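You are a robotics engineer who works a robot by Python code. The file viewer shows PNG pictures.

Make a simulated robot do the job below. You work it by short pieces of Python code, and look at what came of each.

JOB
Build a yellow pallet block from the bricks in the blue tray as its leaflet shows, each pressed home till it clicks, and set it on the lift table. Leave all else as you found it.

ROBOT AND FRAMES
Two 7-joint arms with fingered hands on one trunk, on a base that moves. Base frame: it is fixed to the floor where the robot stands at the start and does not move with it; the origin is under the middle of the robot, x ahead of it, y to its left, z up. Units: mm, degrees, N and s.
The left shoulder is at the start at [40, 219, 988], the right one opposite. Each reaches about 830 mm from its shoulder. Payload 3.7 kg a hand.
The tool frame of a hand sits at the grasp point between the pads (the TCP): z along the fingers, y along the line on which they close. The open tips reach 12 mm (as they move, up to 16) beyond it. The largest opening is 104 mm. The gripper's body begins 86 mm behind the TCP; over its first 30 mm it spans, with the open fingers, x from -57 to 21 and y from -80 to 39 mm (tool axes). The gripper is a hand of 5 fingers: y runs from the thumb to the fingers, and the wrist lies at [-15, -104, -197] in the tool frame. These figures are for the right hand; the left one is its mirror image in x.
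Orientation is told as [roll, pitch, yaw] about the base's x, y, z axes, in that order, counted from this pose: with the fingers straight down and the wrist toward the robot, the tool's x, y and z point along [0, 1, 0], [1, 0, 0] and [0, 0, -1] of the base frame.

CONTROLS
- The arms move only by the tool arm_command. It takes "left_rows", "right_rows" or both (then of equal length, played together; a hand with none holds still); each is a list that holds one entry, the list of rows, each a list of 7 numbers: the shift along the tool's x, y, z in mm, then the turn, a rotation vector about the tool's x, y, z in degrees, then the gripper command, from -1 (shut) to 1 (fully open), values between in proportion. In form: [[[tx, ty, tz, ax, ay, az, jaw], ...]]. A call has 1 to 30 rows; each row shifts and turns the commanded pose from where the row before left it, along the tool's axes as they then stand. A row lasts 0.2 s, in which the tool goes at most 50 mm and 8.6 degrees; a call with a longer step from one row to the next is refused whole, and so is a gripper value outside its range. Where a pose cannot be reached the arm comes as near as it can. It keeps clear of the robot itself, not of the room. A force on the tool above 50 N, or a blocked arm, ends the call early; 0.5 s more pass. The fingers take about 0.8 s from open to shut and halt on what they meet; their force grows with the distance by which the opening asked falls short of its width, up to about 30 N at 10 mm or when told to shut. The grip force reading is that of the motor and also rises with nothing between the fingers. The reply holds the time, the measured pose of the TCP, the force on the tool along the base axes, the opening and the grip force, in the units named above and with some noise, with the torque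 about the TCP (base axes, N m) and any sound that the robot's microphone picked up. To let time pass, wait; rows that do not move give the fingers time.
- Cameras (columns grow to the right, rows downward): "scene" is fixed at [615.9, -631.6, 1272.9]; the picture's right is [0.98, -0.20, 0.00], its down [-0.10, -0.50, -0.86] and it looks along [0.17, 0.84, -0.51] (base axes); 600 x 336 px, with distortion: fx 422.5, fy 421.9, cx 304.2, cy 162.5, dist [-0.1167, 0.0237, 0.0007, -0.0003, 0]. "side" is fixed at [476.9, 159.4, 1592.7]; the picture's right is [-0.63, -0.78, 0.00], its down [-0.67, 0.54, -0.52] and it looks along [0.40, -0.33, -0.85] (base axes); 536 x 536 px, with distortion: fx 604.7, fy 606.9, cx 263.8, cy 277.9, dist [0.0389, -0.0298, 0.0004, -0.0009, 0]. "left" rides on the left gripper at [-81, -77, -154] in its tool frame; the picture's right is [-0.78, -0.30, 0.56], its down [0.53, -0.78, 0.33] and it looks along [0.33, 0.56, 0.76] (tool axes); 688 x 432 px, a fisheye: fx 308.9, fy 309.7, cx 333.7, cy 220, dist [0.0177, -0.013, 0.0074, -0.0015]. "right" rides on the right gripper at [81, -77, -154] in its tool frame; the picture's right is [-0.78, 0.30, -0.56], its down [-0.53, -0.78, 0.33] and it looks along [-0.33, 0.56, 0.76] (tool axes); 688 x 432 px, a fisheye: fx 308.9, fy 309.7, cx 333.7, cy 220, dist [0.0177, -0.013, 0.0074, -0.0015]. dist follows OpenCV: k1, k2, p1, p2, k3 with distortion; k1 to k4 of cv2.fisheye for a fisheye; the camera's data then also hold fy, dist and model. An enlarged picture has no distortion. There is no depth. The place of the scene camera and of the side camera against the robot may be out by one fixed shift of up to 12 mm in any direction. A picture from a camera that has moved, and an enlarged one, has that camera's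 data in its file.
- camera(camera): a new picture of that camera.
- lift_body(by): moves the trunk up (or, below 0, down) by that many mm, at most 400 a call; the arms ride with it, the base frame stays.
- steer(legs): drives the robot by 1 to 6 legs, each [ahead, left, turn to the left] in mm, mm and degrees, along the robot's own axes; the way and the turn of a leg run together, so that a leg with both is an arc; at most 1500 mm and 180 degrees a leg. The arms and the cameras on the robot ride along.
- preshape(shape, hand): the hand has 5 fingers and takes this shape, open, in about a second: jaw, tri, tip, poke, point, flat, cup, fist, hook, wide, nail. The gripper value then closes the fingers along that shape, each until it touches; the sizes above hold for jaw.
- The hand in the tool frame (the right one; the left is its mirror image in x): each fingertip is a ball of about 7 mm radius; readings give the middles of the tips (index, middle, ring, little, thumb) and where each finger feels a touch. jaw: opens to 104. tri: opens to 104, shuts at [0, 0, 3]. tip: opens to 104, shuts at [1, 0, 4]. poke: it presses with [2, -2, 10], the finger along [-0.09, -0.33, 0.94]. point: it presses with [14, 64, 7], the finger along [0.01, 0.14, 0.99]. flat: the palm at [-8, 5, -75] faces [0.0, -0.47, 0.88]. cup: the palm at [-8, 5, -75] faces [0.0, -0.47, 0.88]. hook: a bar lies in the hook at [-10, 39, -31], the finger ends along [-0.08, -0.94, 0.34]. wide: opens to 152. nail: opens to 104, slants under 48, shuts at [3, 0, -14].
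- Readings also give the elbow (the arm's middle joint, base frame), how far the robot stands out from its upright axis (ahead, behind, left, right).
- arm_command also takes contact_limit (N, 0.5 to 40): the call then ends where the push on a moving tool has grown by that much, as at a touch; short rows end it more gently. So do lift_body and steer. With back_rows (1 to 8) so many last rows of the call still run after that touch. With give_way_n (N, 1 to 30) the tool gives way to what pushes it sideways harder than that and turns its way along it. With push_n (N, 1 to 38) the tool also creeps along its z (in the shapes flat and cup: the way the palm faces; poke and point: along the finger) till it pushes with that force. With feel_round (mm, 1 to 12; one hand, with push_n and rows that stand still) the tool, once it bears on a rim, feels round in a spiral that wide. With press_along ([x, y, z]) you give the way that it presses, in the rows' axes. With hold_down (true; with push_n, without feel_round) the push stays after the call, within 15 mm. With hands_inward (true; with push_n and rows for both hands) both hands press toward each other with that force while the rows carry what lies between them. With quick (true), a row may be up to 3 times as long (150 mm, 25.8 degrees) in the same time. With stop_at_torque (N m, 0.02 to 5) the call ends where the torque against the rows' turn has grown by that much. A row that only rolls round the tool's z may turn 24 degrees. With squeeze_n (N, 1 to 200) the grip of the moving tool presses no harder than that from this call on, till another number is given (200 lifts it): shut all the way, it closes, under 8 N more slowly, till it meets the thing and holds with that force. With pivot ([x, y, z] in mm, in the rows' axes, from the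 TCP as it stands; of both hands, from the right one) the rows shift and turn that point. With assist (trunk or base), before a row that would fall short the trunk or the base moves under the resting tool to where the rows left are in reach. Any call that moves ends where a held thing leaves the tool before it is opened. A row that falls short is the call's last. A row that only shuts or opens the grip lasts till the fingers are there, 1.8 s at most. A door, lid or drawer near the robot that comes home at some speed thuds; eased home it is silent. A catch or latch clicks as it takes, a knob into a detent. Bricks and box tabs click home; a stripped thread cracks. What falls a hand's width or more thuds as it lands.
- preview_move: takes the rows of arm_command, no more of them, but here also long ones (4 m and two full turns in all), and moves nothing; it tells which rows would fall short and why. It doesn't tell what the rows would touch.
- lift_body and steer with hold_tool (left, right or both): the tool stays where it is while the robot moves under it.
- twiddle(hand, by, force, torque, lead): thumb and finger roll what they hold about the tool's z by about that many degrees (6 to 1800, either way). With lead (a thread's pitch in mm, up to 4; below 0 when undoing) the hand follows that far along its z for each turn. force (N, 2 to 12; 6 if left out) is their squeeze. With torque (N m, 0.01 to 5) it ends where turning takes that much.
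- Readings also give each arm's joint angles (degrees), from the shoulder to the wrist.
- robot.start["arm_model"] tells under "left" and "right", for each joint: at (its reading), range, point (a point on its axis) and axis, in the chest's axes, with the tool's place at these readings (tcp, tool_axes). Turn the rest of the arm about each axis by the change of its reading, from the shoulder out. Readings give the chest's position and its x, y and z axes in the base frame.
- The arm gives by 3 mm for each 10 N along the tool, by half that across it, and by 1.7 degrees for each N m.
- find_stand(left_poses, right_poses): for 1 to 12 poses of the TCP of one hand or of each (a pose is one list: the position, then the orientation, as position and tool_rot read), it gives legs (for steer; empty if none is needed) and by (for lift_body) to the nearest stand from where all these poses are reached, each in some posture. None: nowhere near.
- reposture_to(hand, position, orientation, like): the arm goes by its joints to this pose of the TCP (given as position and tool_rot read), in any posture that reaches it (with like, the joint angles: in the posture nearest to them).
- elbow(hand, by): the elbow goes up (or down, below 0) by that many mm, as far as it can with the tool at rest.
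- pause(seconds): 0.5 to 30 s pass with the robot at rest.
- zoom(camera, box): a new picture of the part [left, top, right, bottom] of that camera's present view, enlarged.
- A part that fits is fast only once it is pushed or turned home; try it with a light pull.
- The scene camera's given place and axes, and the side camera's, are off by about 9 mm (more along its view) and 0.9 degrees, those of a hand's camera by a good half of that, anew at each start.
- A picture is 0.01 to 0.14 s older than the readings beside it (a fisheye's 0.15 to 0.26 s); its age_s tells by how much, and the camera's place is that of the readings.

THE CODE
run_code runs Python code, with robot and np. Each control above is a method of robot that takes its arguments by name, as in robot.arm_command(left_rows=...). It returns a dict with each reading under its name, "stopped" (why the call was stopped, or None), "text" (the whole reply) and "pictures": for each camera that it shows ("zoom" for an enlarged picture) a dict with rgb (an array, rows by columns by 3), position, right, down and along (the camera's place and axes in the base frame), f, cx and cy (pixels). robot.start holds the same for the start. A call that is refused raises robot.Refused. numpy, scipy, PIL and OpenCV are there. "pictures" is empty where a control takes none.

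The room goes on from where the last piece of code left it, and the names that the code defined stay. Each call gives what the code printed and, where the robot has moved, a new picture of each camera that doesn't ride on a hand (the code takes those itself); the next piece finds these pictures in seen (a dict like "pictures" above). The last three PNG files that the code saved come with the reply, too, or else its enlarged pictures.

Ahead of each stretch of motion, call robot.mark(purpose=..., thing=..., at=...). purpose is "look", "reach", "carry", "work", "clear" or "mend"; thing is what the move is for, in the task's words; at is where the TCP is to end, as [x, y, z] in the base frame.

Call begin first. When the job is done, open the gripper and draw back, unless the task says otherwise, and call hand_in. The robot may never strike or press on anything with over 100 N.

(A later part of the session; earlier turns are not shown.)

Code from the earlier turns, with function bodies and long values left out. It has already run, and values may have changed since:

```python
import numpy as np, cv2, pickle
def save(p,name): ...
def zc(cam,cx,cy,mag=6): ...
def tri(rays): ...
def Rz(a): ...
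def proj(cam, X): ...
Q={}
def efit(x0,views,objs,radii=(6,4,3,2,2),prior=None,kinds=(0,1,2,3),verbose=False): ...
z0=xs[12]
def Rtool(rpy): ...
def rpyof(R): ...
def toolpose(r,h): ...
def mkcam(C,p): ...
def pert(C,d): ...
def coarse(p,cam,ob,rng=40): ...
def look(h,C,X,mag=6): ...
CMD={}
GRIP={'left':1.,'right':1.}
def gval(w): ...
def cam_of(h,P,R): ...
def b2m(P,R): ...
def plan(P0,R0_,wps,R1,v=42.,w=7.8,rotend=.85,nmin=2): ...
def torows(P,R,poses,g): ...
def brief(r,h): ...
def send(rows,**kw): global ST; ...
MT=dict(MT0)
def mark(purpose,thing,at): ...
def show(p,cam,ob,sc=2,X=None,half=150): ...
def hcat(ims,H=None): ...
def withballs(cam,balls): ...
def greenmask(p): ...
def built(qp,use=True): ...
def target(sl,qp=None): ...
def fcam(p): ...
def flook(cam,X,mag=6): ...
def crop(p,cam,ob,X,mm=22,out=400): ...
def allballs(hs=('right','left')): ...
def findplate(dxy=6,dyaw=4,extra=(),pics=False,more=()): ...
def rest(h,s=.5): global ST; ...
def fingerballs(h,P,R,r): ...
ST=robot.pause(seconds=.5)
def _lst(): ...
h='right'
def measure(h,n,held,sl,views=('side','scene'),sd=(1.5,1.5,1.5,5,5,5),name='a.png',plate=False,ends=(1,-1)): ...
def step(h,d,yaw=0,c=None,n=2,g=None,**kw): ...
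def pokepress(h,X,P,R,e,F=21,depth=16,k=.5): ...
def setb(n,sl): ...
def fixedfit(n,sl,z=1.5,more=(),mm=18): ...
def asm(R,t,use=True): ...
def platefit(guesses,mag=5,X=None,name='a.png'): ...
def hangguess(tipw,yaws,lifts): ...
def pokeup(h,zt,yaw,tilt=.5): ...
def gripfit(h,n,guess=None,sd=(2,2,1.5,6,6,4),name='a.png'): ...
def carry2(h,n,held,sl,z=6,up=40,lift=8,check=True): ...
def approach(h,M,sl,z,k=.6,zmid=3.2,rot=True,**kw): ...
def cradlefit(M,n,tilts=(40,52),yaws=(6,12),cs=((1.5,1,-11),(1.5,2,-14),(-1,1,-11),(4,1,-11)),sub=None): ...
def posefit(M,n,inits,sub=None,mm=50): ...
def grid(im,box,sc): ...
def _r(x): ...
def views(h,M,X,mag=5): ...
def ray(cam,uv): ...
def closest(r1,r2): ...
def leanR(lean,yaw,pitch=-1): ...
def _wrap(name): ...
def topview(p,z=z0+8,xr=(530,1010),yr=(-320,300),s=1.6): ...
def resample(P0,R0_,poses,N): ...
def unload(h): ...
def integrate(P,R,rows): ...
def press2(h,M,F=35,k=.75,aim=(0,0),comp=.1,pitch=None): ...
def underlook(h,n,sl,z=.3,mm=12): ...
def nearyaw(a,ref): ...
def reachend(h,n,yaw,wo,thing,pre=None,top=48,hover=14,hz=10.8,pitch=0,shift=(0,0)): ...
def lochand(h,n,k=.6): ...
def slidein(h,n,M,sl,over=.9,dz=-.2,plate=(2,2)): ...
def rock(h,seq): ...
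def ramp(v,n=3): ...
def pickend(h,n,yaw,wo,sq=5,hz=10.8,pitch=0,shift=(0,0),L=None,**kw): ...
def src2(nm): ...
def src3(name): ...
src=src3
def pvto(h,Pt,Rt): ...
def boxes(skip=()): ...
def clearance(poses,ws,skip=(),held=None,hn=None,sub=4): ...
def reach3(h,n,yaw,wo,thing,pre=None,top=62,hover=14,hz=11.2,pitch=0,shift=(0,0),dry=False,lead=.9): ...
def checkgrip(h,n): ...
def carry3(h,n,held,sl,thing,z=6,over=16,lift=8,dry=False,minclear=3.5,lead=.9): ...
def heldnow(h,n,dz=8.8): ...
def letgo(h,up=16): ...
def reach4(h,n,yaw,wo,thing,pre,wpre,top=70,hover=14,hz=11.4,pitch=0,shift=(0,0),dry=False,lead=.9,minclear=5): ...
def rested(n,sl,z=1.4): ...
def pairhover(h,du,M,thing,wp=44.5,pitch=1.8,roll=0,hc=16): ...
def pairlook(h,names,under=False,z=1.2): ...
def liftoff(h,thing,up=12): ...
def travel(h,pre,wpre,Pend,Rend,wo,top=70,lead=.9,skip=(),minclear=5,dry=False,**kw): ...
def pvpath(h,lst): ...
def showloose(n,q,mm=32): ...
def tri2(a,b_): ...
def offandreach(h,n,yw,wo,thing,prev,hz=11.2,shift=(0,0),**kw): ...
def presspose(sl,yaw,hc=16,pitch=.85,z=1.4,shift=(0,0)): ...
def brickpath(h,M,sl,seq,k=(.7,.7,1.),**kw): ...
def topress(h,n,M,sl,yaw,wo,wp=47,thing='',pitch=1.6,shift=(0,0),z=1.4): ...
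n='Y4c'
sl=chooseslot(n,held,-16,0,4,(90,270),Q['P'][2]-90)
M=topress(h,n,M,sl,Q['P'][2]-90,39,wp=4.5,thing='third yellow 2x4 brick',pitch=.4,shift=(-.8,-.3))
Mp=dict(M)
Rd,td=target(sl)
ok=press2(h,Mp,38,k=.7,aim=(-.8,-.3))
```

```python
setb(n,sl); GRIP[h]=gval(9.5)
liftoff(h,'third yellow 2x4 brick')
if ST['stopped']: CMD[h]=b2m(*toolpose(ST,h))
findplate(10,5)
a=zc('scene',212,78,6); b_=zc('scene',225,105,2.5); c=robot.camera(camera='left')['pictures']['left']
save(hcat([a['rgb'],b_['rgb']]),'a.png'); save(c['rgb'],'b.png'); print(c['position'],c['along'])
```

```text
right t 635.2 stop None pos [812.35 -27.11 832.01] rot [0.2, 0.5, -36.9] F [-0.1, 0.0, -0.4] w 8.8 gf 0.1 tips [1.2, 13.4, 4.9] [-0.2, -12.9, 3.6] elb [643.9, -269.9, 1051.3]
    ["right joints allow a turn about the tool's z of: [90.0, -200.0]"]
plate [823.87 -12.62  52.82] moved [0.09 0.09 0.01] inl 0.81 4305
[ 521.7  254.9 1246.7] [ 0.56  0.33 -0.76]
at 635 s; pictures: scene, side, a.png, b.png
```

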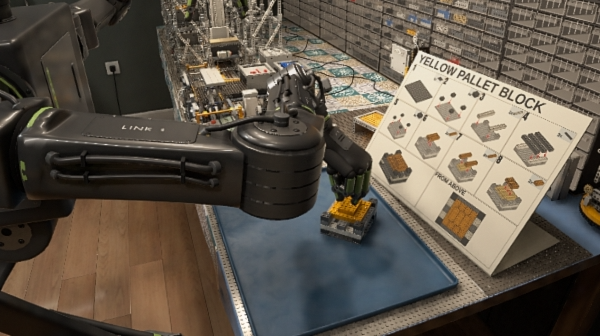

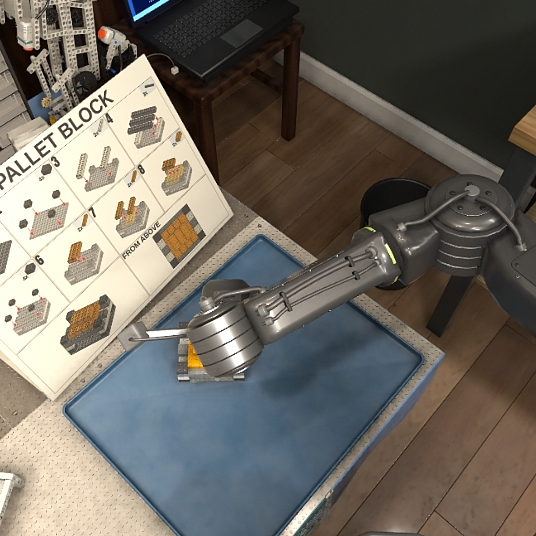

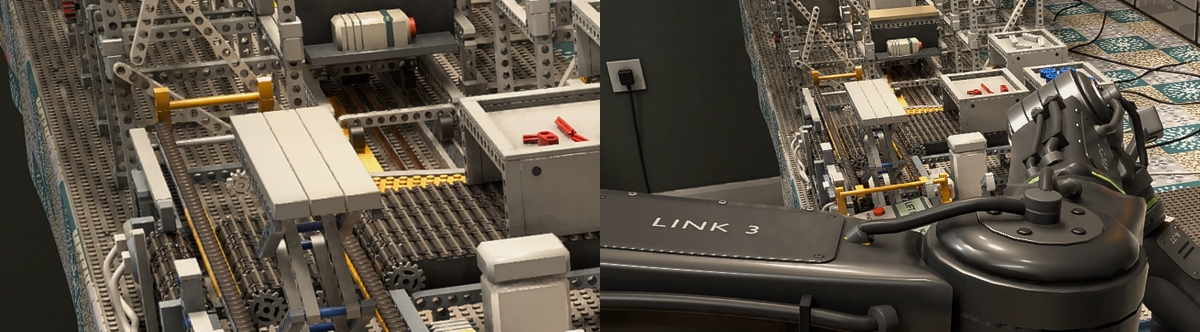

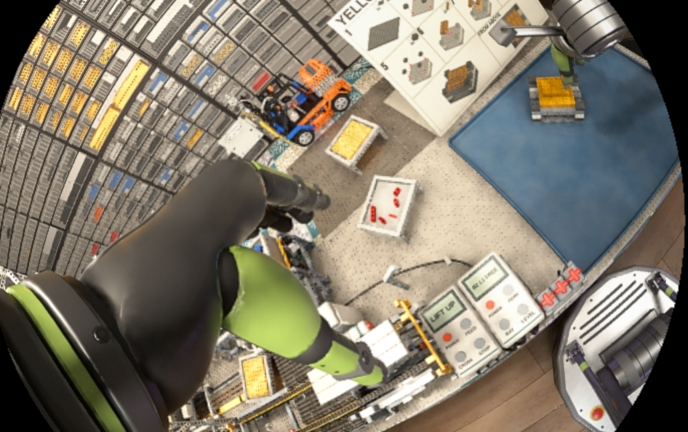

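```python
for nm in ['cam_of','tool_of','mkcam','locatep','camfix','fcam','fishproj','pert','fingerballs','greenmask','crop','ortho']: print(src(nm)[1])
pl=zc('left',357,362,4); ps_=zc('scene',212,78,6)
save(cv2.resize(pl['rgb'],None,fx=2,fy=2,interpolation=cv2.INTER_CUBIC),'a.png'); save(cv2.resize(ps_['rgb'],None,fx=2.5,fy=2.5,interpolation=cv2.INTER_CUBIC),'b.png')
```

```text
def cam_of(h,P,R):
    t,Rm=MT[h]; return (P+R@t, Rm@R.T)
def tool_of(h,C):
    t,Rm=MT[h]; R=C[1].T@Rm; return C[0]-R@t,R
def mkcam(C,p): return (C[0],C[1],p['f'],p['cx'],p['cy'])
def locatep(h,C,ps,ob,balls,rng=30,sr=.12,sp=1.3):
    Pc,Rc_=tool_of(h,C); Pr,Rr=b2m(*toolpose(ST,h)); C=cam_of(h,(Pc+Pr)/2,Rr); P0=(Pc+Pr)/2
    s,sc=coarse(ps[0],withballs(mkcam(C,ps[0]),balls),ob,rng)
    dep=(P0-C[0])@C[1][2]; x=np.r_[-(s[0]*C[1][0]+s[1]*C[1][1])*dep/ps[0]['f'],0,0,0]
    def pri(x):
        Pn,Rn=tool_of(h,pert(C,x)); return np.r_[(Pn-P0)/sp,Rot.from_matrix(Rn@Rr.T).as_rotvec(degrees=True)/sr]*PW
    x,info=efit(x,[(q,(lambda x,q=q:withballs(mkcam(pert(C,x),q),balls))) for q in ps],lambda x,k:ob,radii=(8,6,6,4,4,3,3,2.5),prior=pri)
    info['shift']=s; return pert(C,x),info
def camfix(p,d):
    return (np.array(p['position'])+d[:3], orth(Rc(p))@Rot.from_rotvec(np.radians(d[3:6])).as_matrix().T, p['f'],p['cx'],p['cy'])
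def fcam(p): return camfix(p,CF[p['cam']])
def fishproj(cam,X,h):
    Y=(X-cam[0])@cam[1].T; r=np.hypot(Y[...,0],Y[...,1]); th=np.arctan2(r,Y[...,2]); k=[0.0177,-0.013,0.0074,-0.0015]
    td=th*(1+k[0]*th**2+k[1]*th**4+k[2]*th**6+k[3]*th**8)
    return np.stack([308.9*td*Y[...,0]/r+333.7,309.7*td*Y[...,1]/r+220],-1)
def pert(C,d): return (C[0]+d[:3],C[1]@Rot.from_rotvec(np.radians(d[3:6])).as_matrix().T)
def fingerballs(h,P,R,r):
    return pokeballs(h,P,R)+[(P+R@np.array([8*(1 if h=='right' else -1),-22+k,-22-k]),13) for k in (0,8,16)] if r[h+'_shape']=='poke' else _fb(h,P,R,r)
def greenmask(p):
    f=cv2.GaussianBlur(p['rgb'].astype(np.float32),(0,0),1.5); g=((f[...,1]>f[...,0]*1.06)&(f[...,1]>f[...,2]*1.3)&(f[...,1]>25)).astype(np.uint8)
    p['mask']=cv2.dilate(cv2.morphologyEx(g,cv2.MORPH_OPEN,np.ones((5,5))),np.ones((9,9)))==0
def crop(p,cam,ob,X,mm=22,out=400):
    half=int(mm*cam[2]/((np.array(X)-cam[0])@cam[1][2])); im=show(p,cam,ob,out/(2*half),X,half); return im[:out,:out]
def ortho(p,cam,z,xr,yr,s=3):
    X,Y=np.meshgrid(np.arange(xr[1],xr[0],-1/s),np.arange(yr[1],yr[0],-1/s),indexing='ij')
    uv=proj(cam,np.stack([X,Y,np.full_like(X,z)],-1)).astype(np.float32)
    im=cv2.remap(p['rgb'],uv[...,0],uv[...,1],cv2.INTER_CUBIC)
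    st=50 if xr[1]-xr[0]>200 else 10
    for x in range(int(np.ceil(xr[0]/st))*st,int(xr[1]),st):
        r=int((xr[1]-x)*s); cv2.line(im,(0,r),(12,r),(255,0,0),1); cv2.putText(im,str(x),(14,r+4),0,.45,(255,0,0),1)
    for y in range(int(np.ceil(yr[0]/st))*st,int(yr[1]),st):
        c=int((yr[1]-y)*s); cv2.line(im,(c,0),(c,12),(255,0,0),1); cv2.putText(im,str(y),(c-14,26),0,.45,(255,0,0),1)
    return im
at 635 s; pictures: a.png, b.png
```

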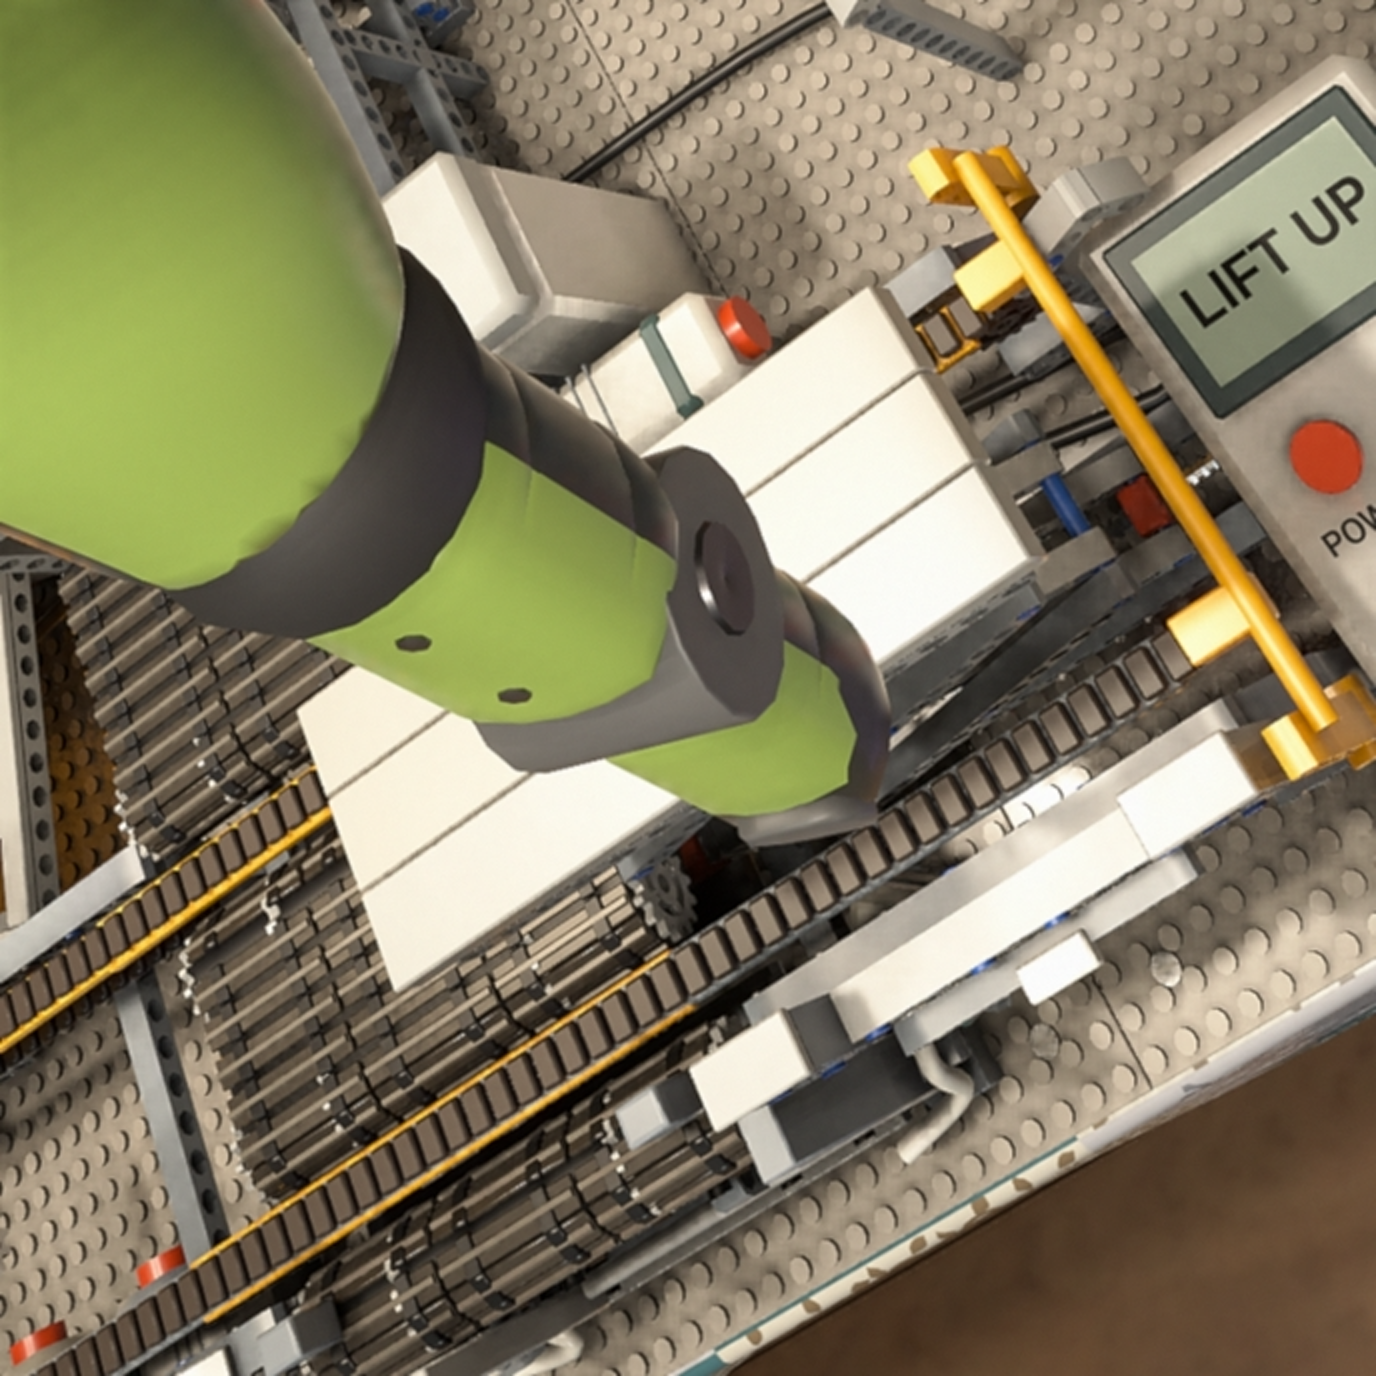

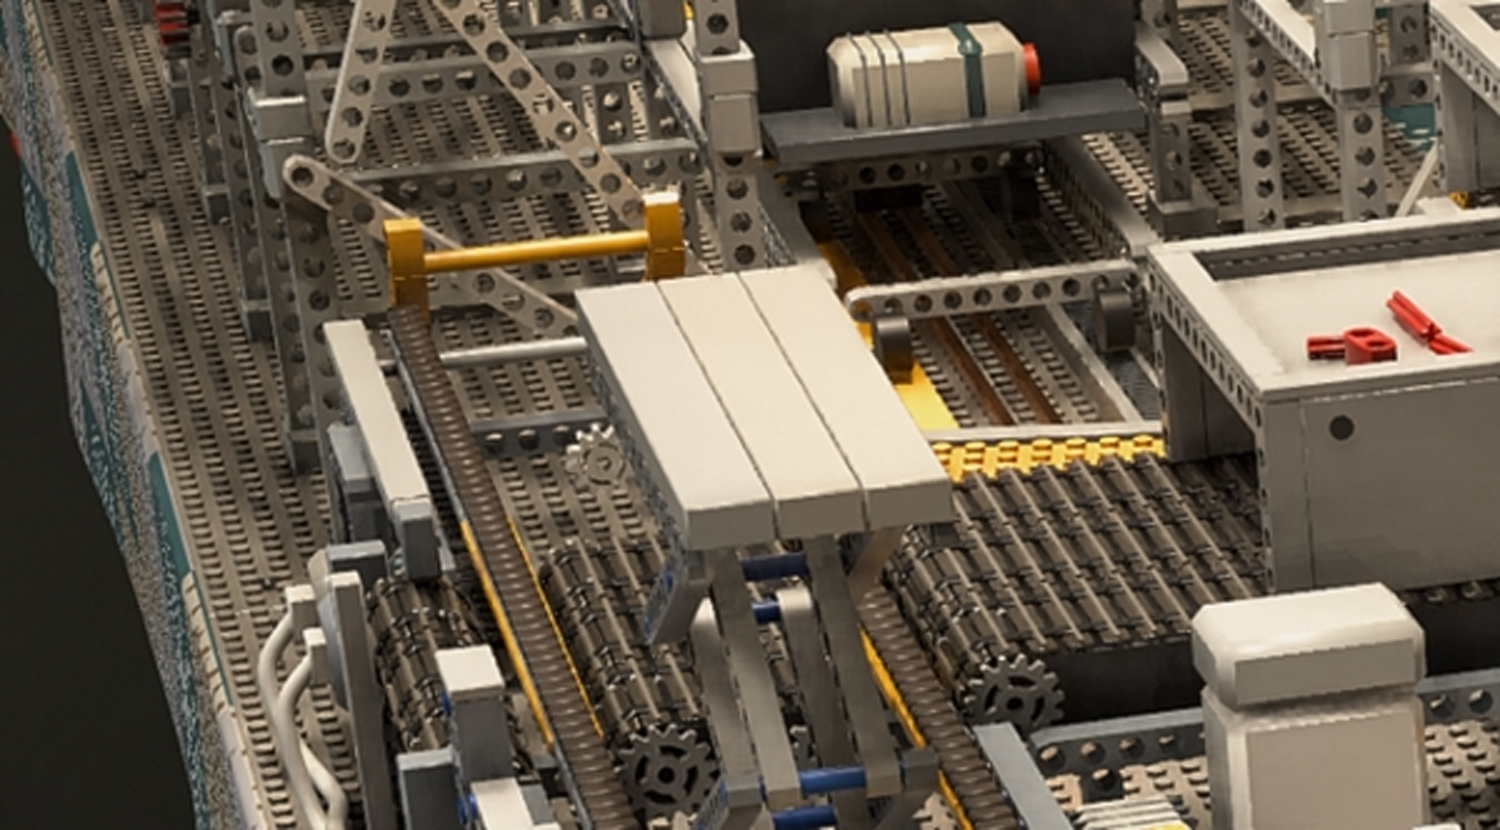

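```python
PL,RL=b2m(*toolpose(ST,'left')); CL=cam_of('left',PL,RL); print(PL,rpyof(RL),CMD['left'][0],MT['left'])
# check the left camera on the built block
pb=look('left',CL,np.r_[Q['P'][:2],z0+25],6); greenmask(pb); b=allballs(); ob=built(Q['P'])
s,sc=coarse(pb,withballs(mkcam(CL,pb),b),ob,40); print('shift px',s,'deg',np.degrees(np.array(s)/pb['f']))
save(crop(pb,withballs(mkcam(CL,pb),b),ob,np.r_[Q['P'][:2],z0+25],85,600),'a.png')
UL=(np.array([(1030,558),(870,288),(298,711),(396,992)])+.5)/2-.5; US=(np.array([(686,513),(950,478),(816,264),(577,291)])+.5)/2.5-.5
TC=[]
for a,b_ in zip(UL,US):
    X,d=tri([ray(mkcam(CL,pl),a),ray(fcam(ps_),b_)]); TC.append(X); print(X,d)
TC=np.array(TC); print(TC.mean(0),np.linalg.norm(TC-np.roll(TC,1,0),axis=1),np.degrees(np.arctan2(*(TC[2]+TC[3]-TC[0]-TC[1])[[1,0]])))
```

```text
[ 610.69  340.36 1095.9 ] [0.07 0.07 0.05] [ 610.  340. 1095.] (array([ -79.75,  -76.02, -153.28]), array([[-0.78, -0.3 ,  0.56],
       [ 0.54, -0.78,  0.33],
       [ 0.34,  0.56,  0.76]]))
shift px [10 -6] deg [ 0.69 -0.41]
[571.27 377.43 926.43] [0.8261697526401274, 0.826169752640061]
[615.8  384.44 926.88] [1.0869575109245457, 1.0869575109245049]
[595.41 514.04 927.22] [1.0201738483204628, 1.0201738483203568]
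[550.88 507.29 927.03] [1.103564638116462, 1.1035646381161992]
[583.34 445.8  926.89] [131.45  45.08 131.2   45.04] 98.93159504612686
at 635 s; pictures: a.png
```

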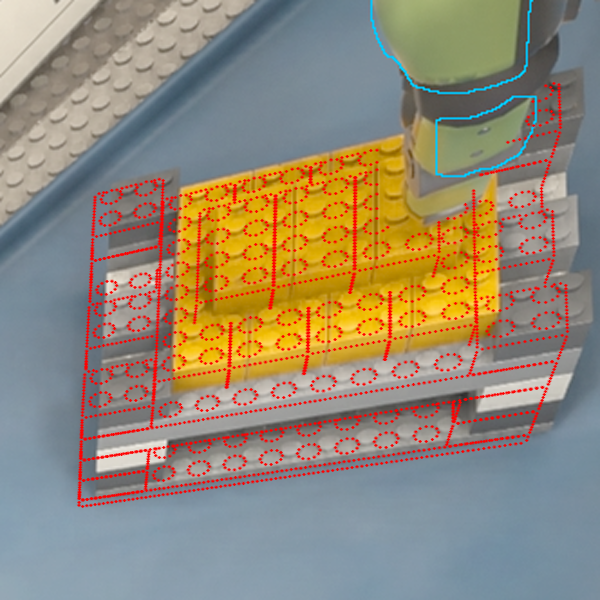

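```python
P,R=CMD[h]; Pe=np.array([680.,-380.,870.]); Re=Rtool([0,0,10])
poses=[(P+[0,0,10],R)]; poses+=plan(poses[0][0],R,[P+[0,0,55],np.array([760,-200,895.]),Pe],Re)
ws=[9.5]+list(np.minimum(104,np.linspace(20,170,len(poses)-1))); print(clearance(poses,ws)[:5])
rows=torows(P,R,poses,[gval(w) for w in ws]); pv=robot.preview_move(right_rows=[rows])['text']; print(pv[:200]); assert pv.startswith('every')
mark('clear','the finished pallet block',Pe)
r=send({h:rows}); CMD[h]=poses[-1]
findplate(2,2)
X=np.r_[Q['P'][:2],z0+25]; PL,RL=b2m(*toolpose(ST,'left')); CL=cam_of('left',PL,RL)
pf=[flook('side',X),flook('scene',X)]; pb=look('left',CL,X,6)
save(hcat([crop(p,fcam(p),[],X,72,640) for p in pf]+[crop(pb,mkcam(CL,pb),[],X,72,640)]),'a.png')
save(hcat([crop(p,fcam(p),built(Q['P']),X,72,800) for p in pf]),'b.png')
```

```text
[(22.8, 'Y4c'), (38.2, 'Y4c'), (61.2, 'D5'), (81.8, 'D5'), (108.6, 'D5')]
every row is in reach
right fingertips at the last pose, as now bent (base frame): [[682.0, -381.0, 863.0], [667.0, -393.0, 914.0], [666.0, -410.0, 923.0], [667.0, -421.0, 929.0], [656.0, -386.0, 864.
right t 638.8 stop None pos [ 680.92 -377.4   871.73] rot [0.2, 0.0, 9.7] F [-0.4, -1.2, 0.1] w 91.3 gf 0.1 tips [-1.0, 57.8, 1.8] [-0.1, -59.5, 1.8] elb [311.7, -549.8, 1100.1]
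    ["right joints allow a turn about the tool's z of: [130.0, -200.0]"]
plate [823.9  -12.65  52.85] moved [ 0.03 -0.03  0.03] inl 0.81 6513
at 643 s; pictures: scene, side, a.png, b.png
```

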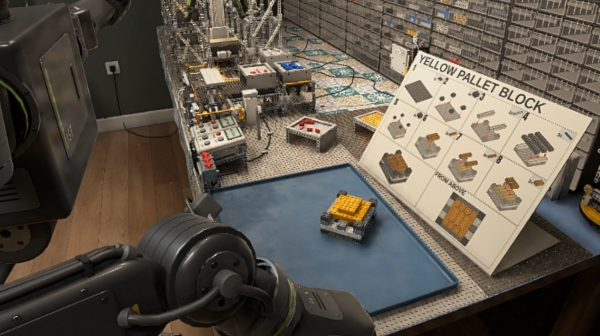

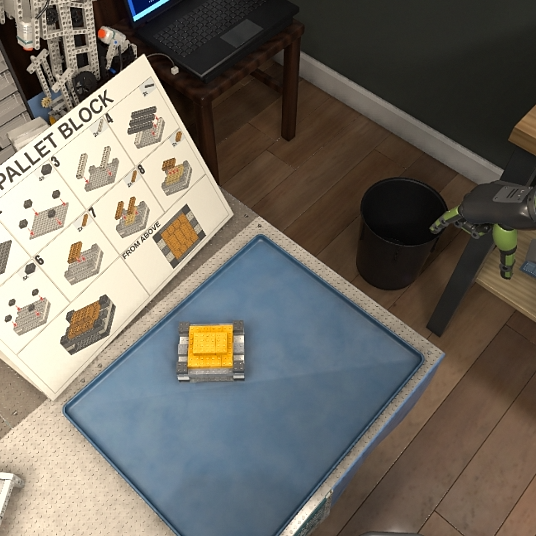

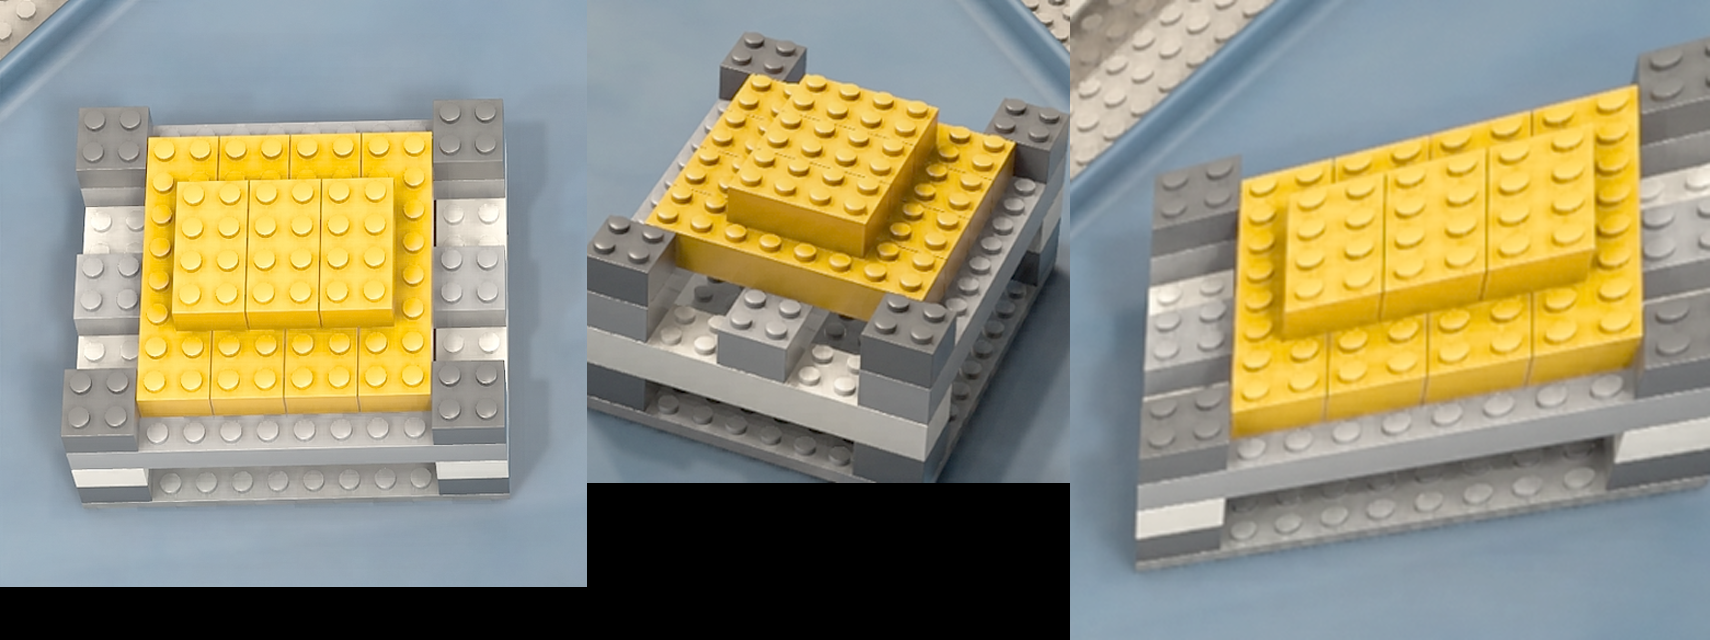

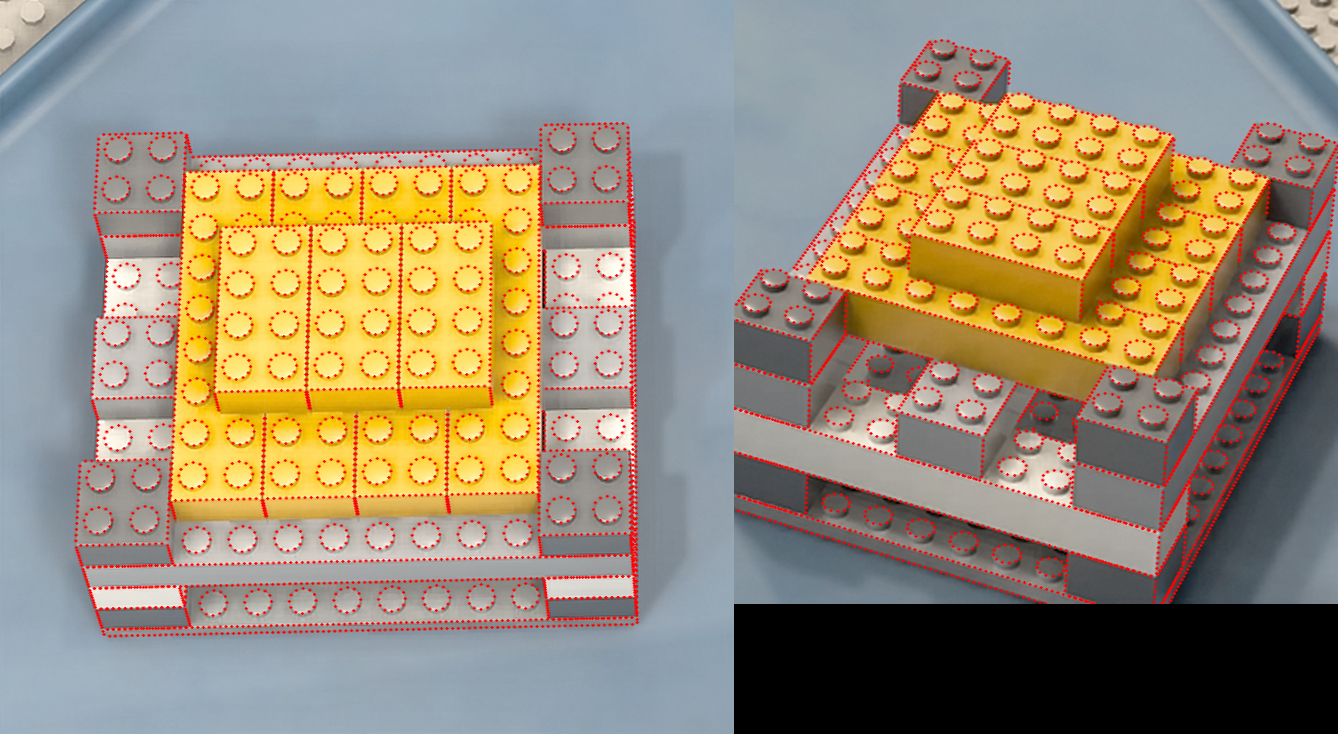

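```python
h='left'; yw=Q['P'][2]-90; Rg=Rtool([0,0,yw]); Pg=np.r_[Q['P'][:2],z0+30]+Rz(yw+90)@[-3.,0,0]*0
P,R=CMD[h]; Ph=Pg+[0,0,36]
poses=plan(P,R,[np.array([700,220,1060.]),np.array([818,5,950.]),Ph+[0,0,45],Ph],Rg)
rows=torows(P,R,poses,1.); pv=robot.preview_move(left_rows=[rows])['text']; print(len(rows),pv); assert pv.startswith('every')
# also check the later carry and set-down for reach
Tc=TC.mean(0); Rs=Rtool([0,0,8.9]); Ps=Tc+[0,0,30]
print(robot.preview_move(left_rows=[torows(P,R,[(Ph,Rg),(Pg,Rg),(Pg+[-30,60,170],Rg),(np.array([680,260,1010.]),Rtool([0,0,-10])),(Ps+[0,0,50],Rs),(Ps,Rs)],1.)])['text'])
```

```text
15 every row is in reach
left fingertips at the last pose, as now bent (base frame): [[857.0, -55.0, 817.0], [868.0, -42.0, 816.0], [879.0, -29.0, 820.0], [885.0, -15.0, 839.0], [767.0, 21.0, 818.0]]
every row is in reach
left fingertips at the last pose, as now bent (base frame): [[632.0, 446.0, 953.0], [630.0, 463.0, 952.0], [629.0, 480.0, 956.0], [623.0, 494.0, 975.0], [515.0, 434.0, 954.0]]
at 645 s; pictures: scene, side
```

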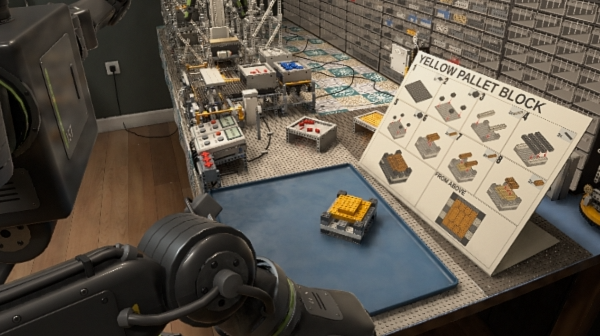

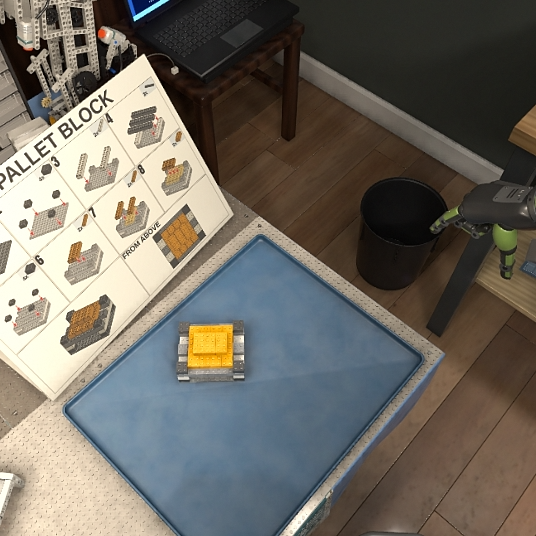

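```python
PARK=dict(P=PL,R=RL,pl=pl,pb=pb,ps=ps_)
mark('reach','yellow pallet block',Pg)
r=send({h:rows},squeeze_n=200); CMD[h]=poses[-1]; rest(h,.8); brief(ST,'right')
findplate(1.5,1.5)
Pr,Rr=b2m(*toolpose(ST,h)); C=cam_of(h,Pr,Rr); X=np.r_[Q['P'][:2],z0+30]
pw=look(h,C,X,3.2); greenmask(pw); b=fingerballs(h,Pr,Rr,ST); ob=built(Q['P'])
save(hcat([show(pw,withballs(mkcam(C,pw),b),ob,1)]),'a.png')
p=flook('scene',X+[0,0,20],4); im=show(p,fcam(p),ob,2)
for t in ST[h+'_fingertips']:
    u=proj(fcam(p),Pr+Rr@np.array(t))*2; cv2.circle(im,(int(u[0]),int(u[1])),int(2*7*p['f']/800),(0,255,255),1)
save(im,'b.png'); print(Pr,rpyof(Rr),CMD[h][0])
```

```text
left t 649.3 stop None pos [826.44  -6.41 822.61] rot [0.4, 0.2, -37.0] F [0.1, 0.2, 0.5] w 103.9 gf 0.0 tips [-5.5, 58.1, 3.6] [0.6, -58.9, 2.0] elb [582.3, 311.0, 997.6]
    ["left joints allow a turn about the tool's z of: [90.0, -130.0]"]
right t 650.6 stop None pos [ 684.32 -379.4   870.03] rot [0.2, 0.1, 9.7] F [0.6, -0.3, -0.2] w 91.3 gf 0.0 tips [-1.0, 57.8, 1.8] [-0.1, -59.5, 1.8] elb [314.2, -551.7, 1099.6]
    ['left_mean force: [0.2, 0.05, 0.1]', 'right_mean force: [-0.32, 0.09, 0.23]']
plate [823.85 -12.62  52.9 ] moved [-0.05  0.03  0.05] inl 0.81 4584
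[826.34  -6.71 822.71] [  0.4    0.16 -36.95] [823.9  -12.65 822.33]
at 654 s; pictures: scene, side, a.png, b.png
```

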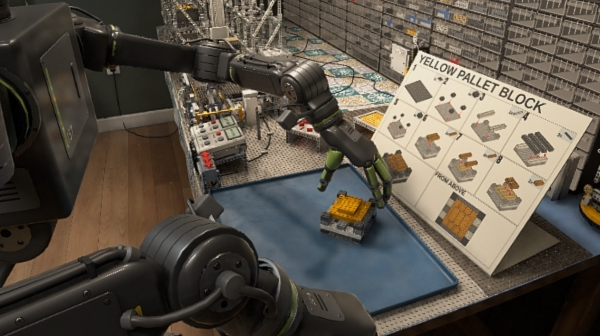

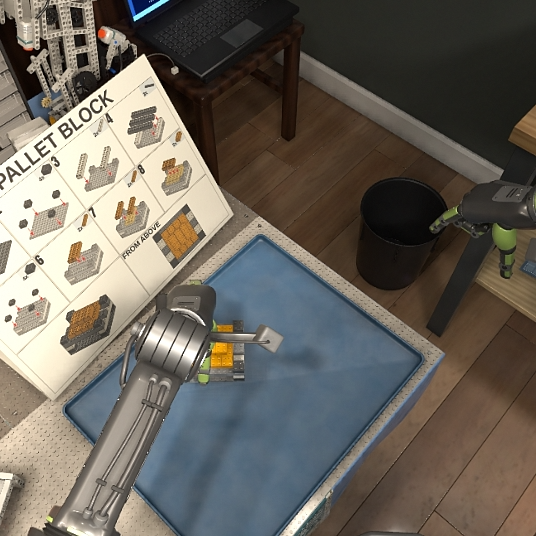

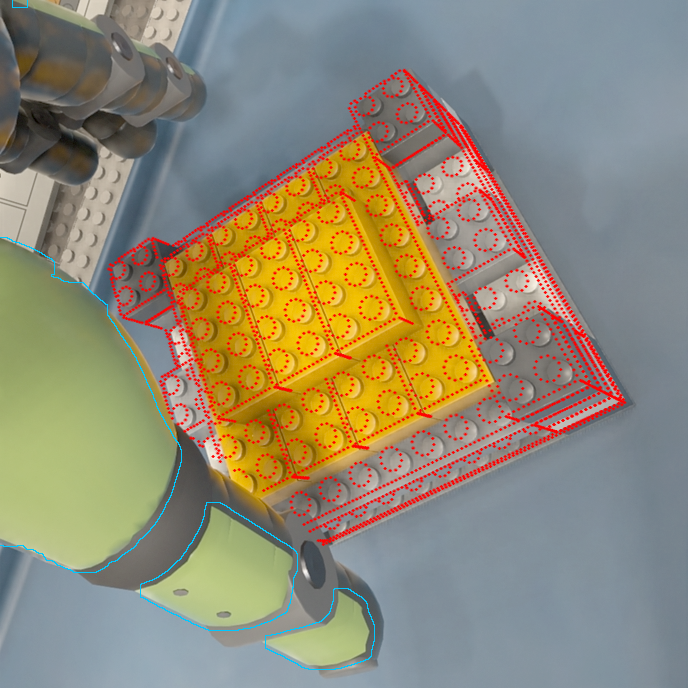

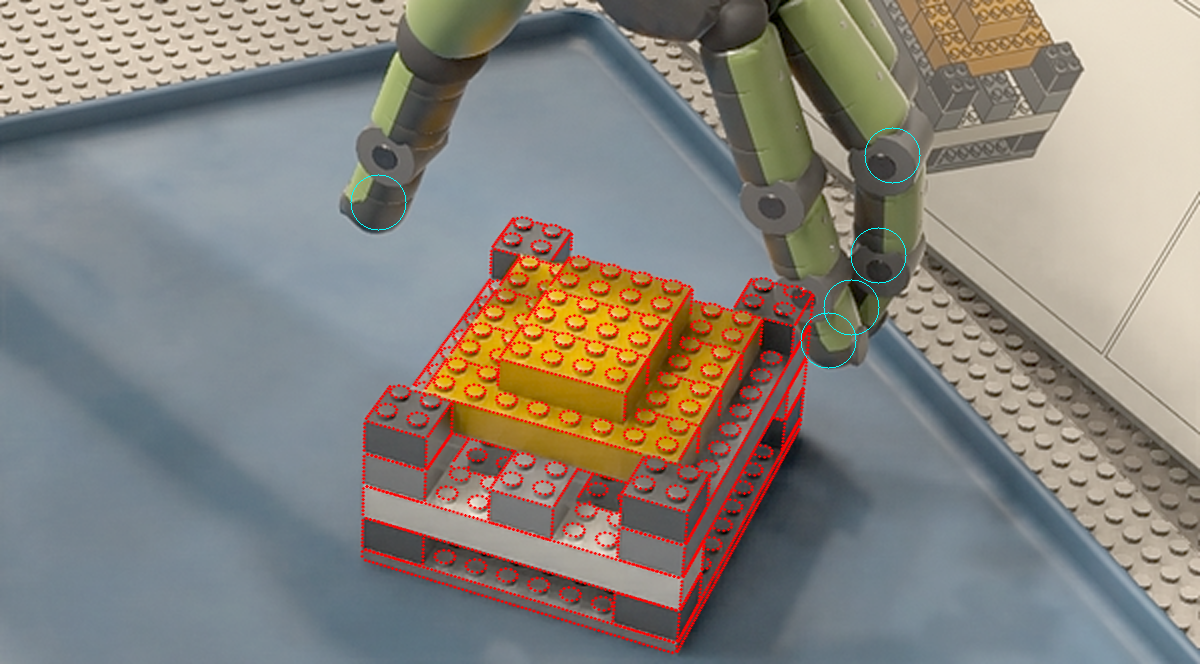

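```python
s,sc=coarse(pw,withballs(mkcam(C,pw),b),ob,12); print(s)
dep=(X-C[0])@C[1][2]; x0=np.r_[-(s[0]*C[1][0]+s[1]*C[1][1])*dep/pw['f'],0,0,0]
p6=[look(h,C,X+Rz(Q['P'][2])@[a,b_,0],6) for a,b_ in ((-28,18),(-28,-22),(20,0))]
for p in p6: greenmask(p)
x,info=efit(x0,[(q,(lambda x,q=q:withballs(mkcam(pert(C,x),q),b))) for q in [pw]+p6],lambda x,k:ob,radii=(8,6,6,4,4,3,3,2.5),prior=lambda x:x/np.array([5,5,5,2,2,2]))
C1=pert(C,x); print(x,info['inl'],info['sd'])
save(show(pw,withballs(mkcam(C1,pw),b),ob,1),'a.png')
MTold=MT['left']; MT['left']=((C1[0]-Pr)@Rr, C1[1]@Rr); print(MT['left'][0])
CL2=cam_of('left',PARK['P'],PARK['R']); pb=PARK['pb']
s,sc=coarse(pb,withballs(mkcam(CL2,pb),[]),ob,40); print('parked view shift px',s,np.degrees(np.array(s)/pb['f']))
def tabletri(CL):
    T=[tri([ray(mkcam(CL,PARK['pl']),a),ray(fcam(PARK['ps']),b_)]) for a,b_ in zip(UL,US)]; TC=np.array([t[0] for t in T])
    print(TC,[round(t[1][0],2) for t in T]); print(TC.mean(0),np.linalg.norm(TC-np.roll(TC,1,0),axis=1),np.degrees(np.arctan2(*(TC[2]+TC[3]-TC[0]-TC[1])[[1,0]]))); return TC
TC=tabletri(CL2)
```

```text
[10  3]
[ 1.81 -0.21 -1.22  0.18 -0.2   0.03] 0.7251501911523758 [0.04 0.04 0.02 0.01 0.01 0.01]
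[ -78.84  -74.44 -152.07]
parked view shift px [ 0 -1] [ 0.   -0.07]
[[571.67 378.69 926.08]
 [616.25 385.71 926.59]
 [595.89 516.28 926.7 ]
 [551.22 509.55 926.42]] [0.37, 0.63, 0.49, 0.64]
[583.76 447.56 926.45] [132.45  45.13 132.15  45.18] 98.8716462454378
at 657 s; pictures: a.png
```

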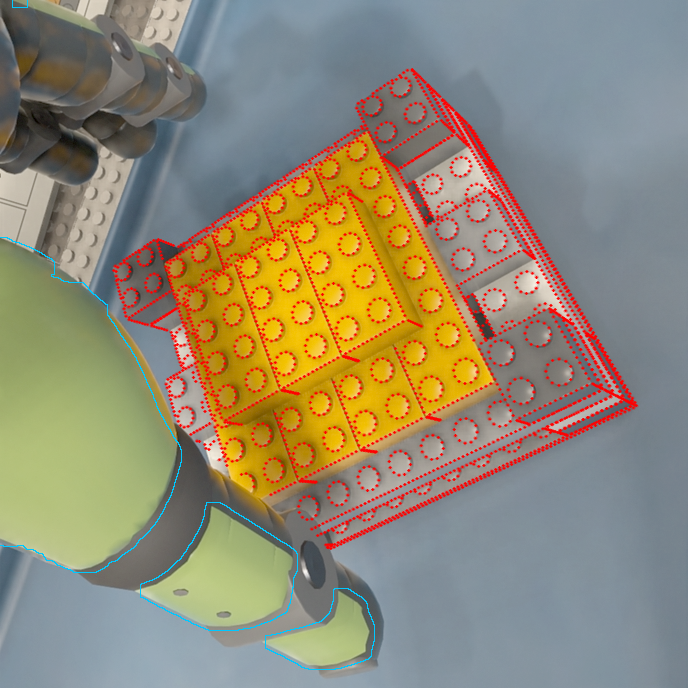

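```python
P,R=CMD[h]; e=Pr-P; CMD[h]=(P+.85*e,R); P,R=CMD[h]
Pg=np.r_[Q['P'][:2],z0+30]+Rz(Q['P'][2])@[1.5,0,0]; Rg=Rtool([0,0,Q['P'][2]-90])
poses=plan(P,R,[Pg+[0,0,24],Pg+[0,0,10],Pg],Rg,v=11,nmin=4); k=len(poses)
ws=[104]*(k-2)+[98,94]
r=send({h:torows(P,R,poses,[gval(w) for w in ws])}); CMD[h]=poses[-1]
Pr,Rr=b2m(*toolpose(ST,h)); o0=np.r_[Q['P'][:2],z0]; print([np.round((Pr+Rr@np.array(t)-o0)@Rz(Q['P'][2]),1).tolist() for t in ST[h+'_fingertips']])
tz=[((Pr+Rr@np.array(ST[h+'_fingertips'][i])-o0))[2] for i in (0,1,4)]
assert min(tz)>23 and max(tz)<31 and abs(((Pr-o0)@Rz(Q['P'][2]))[1])<3.5
r=send({h:[[0,0,0,0,0,0,gval(84)],[0,0,0,0,0,0,gval(68)]]},squeeze_n=12); rest(h); brief(ST,h)
Pr,Rr=b2m(*toolpose(ST,h)); findplate(3,3); o0=np.r_[Q['P'][:2],z0]
print([np.round((Pr+Rr@np.array(t)-o0)@Rz(Q['P'][2]),1).tolist() for t in ST[h+'_fingertips']])
C=cam_of(h,Pr,Rr); X=o0+[0,0,28]; pw=look(h,C,X,2.8); p=flook('scene',X,5)
save(hcat([show(pw,mkcam(C,pw),built(Q['P']),1),cv2.resize(p['rgb'],None,fx=1.8,fy=1.8,interpolation=cv2.INTER_CUBIC)]),'a.png')
```

```text
left t 660.7 stop None pos [824.07 -13.63 785.11] rot [0.4, 0.2, -37.0] F [0.0, 0.1, 0.5] w 94.0 gf 0.1 tips [-5.5, 52.3, 4.2] [0.4, -52.7, 4.1] elb [577.4, 304.3, 973.6]
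    ["left joints allow a turn about the tool's z of: [80.0, -120.0]"]
[[-6.0, -53.1, 24.4], [10.2, -55.4, 24.9], [26.2, -55.2, 29.1], [42.0, -54.6, 46.0], [-0.4, 51.9, 24.8]]
left t 666.4 stop None pos [824.07 -13.73 785.11] rot [0.4, 0.3, -37.0] F [-0.5, -0.4, -1.3] w 76.1 gf 11.8 tips [-6.4, 45.5, 3.9] [-0.2, -44.6, 3.2] elb [577.4, 304.3, 973.6]
    ['left_mean force: [0.08, -0.03, 0.03]', 'left_touch: [[-6.4, 40.7, 4.0], [9.8, 39.0, 3.7], [27.9, 38.9, 0.6], [42.6, 39.2, -12.0], [-0.8, -40.5, 3.3]]', 'right_mean force: [-0.01, -0.02, -0.04]', "left joints allow a turn about the tool's z of: [80.0, -120.0]"]
left t 667.2 stop None pos [824.17 -13.73 785.21] rot [0.4, 0.2, -37.0] F [-0.8, 0.2, -1.1] w 76.1 gf 12.0 tips [-6.4, 45.5, 3.9] [-0.2, -44.6, 3.2] elb [577.4, 304.3, 973.6]
    ['left_mean force: [0.07, -0.16, -0.24]', 'left_touch: [[-5.6, 40.7, 4.0], [10.1, 39.3, 3.7], [26.8, 39.5, -0.5], [43.0, 38.8, -12.5], [0.3, -40.0, 2.6]]', 'right_mean force: [0.15, 0.09, 0.25]']
plate [823.3  -12.55  54.44] moved [-0.55  0.07  1.53] inl 0.79 4134
[[-7.9, -46.7, 24.8], [9.0, -46.5, 25.4], [24.9, -45.4, 29.2], [41.6, -46.5, 42.5], [0.4, 43.2, 25.8]]
at 670 s; pictures: scene, side, a.png
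```

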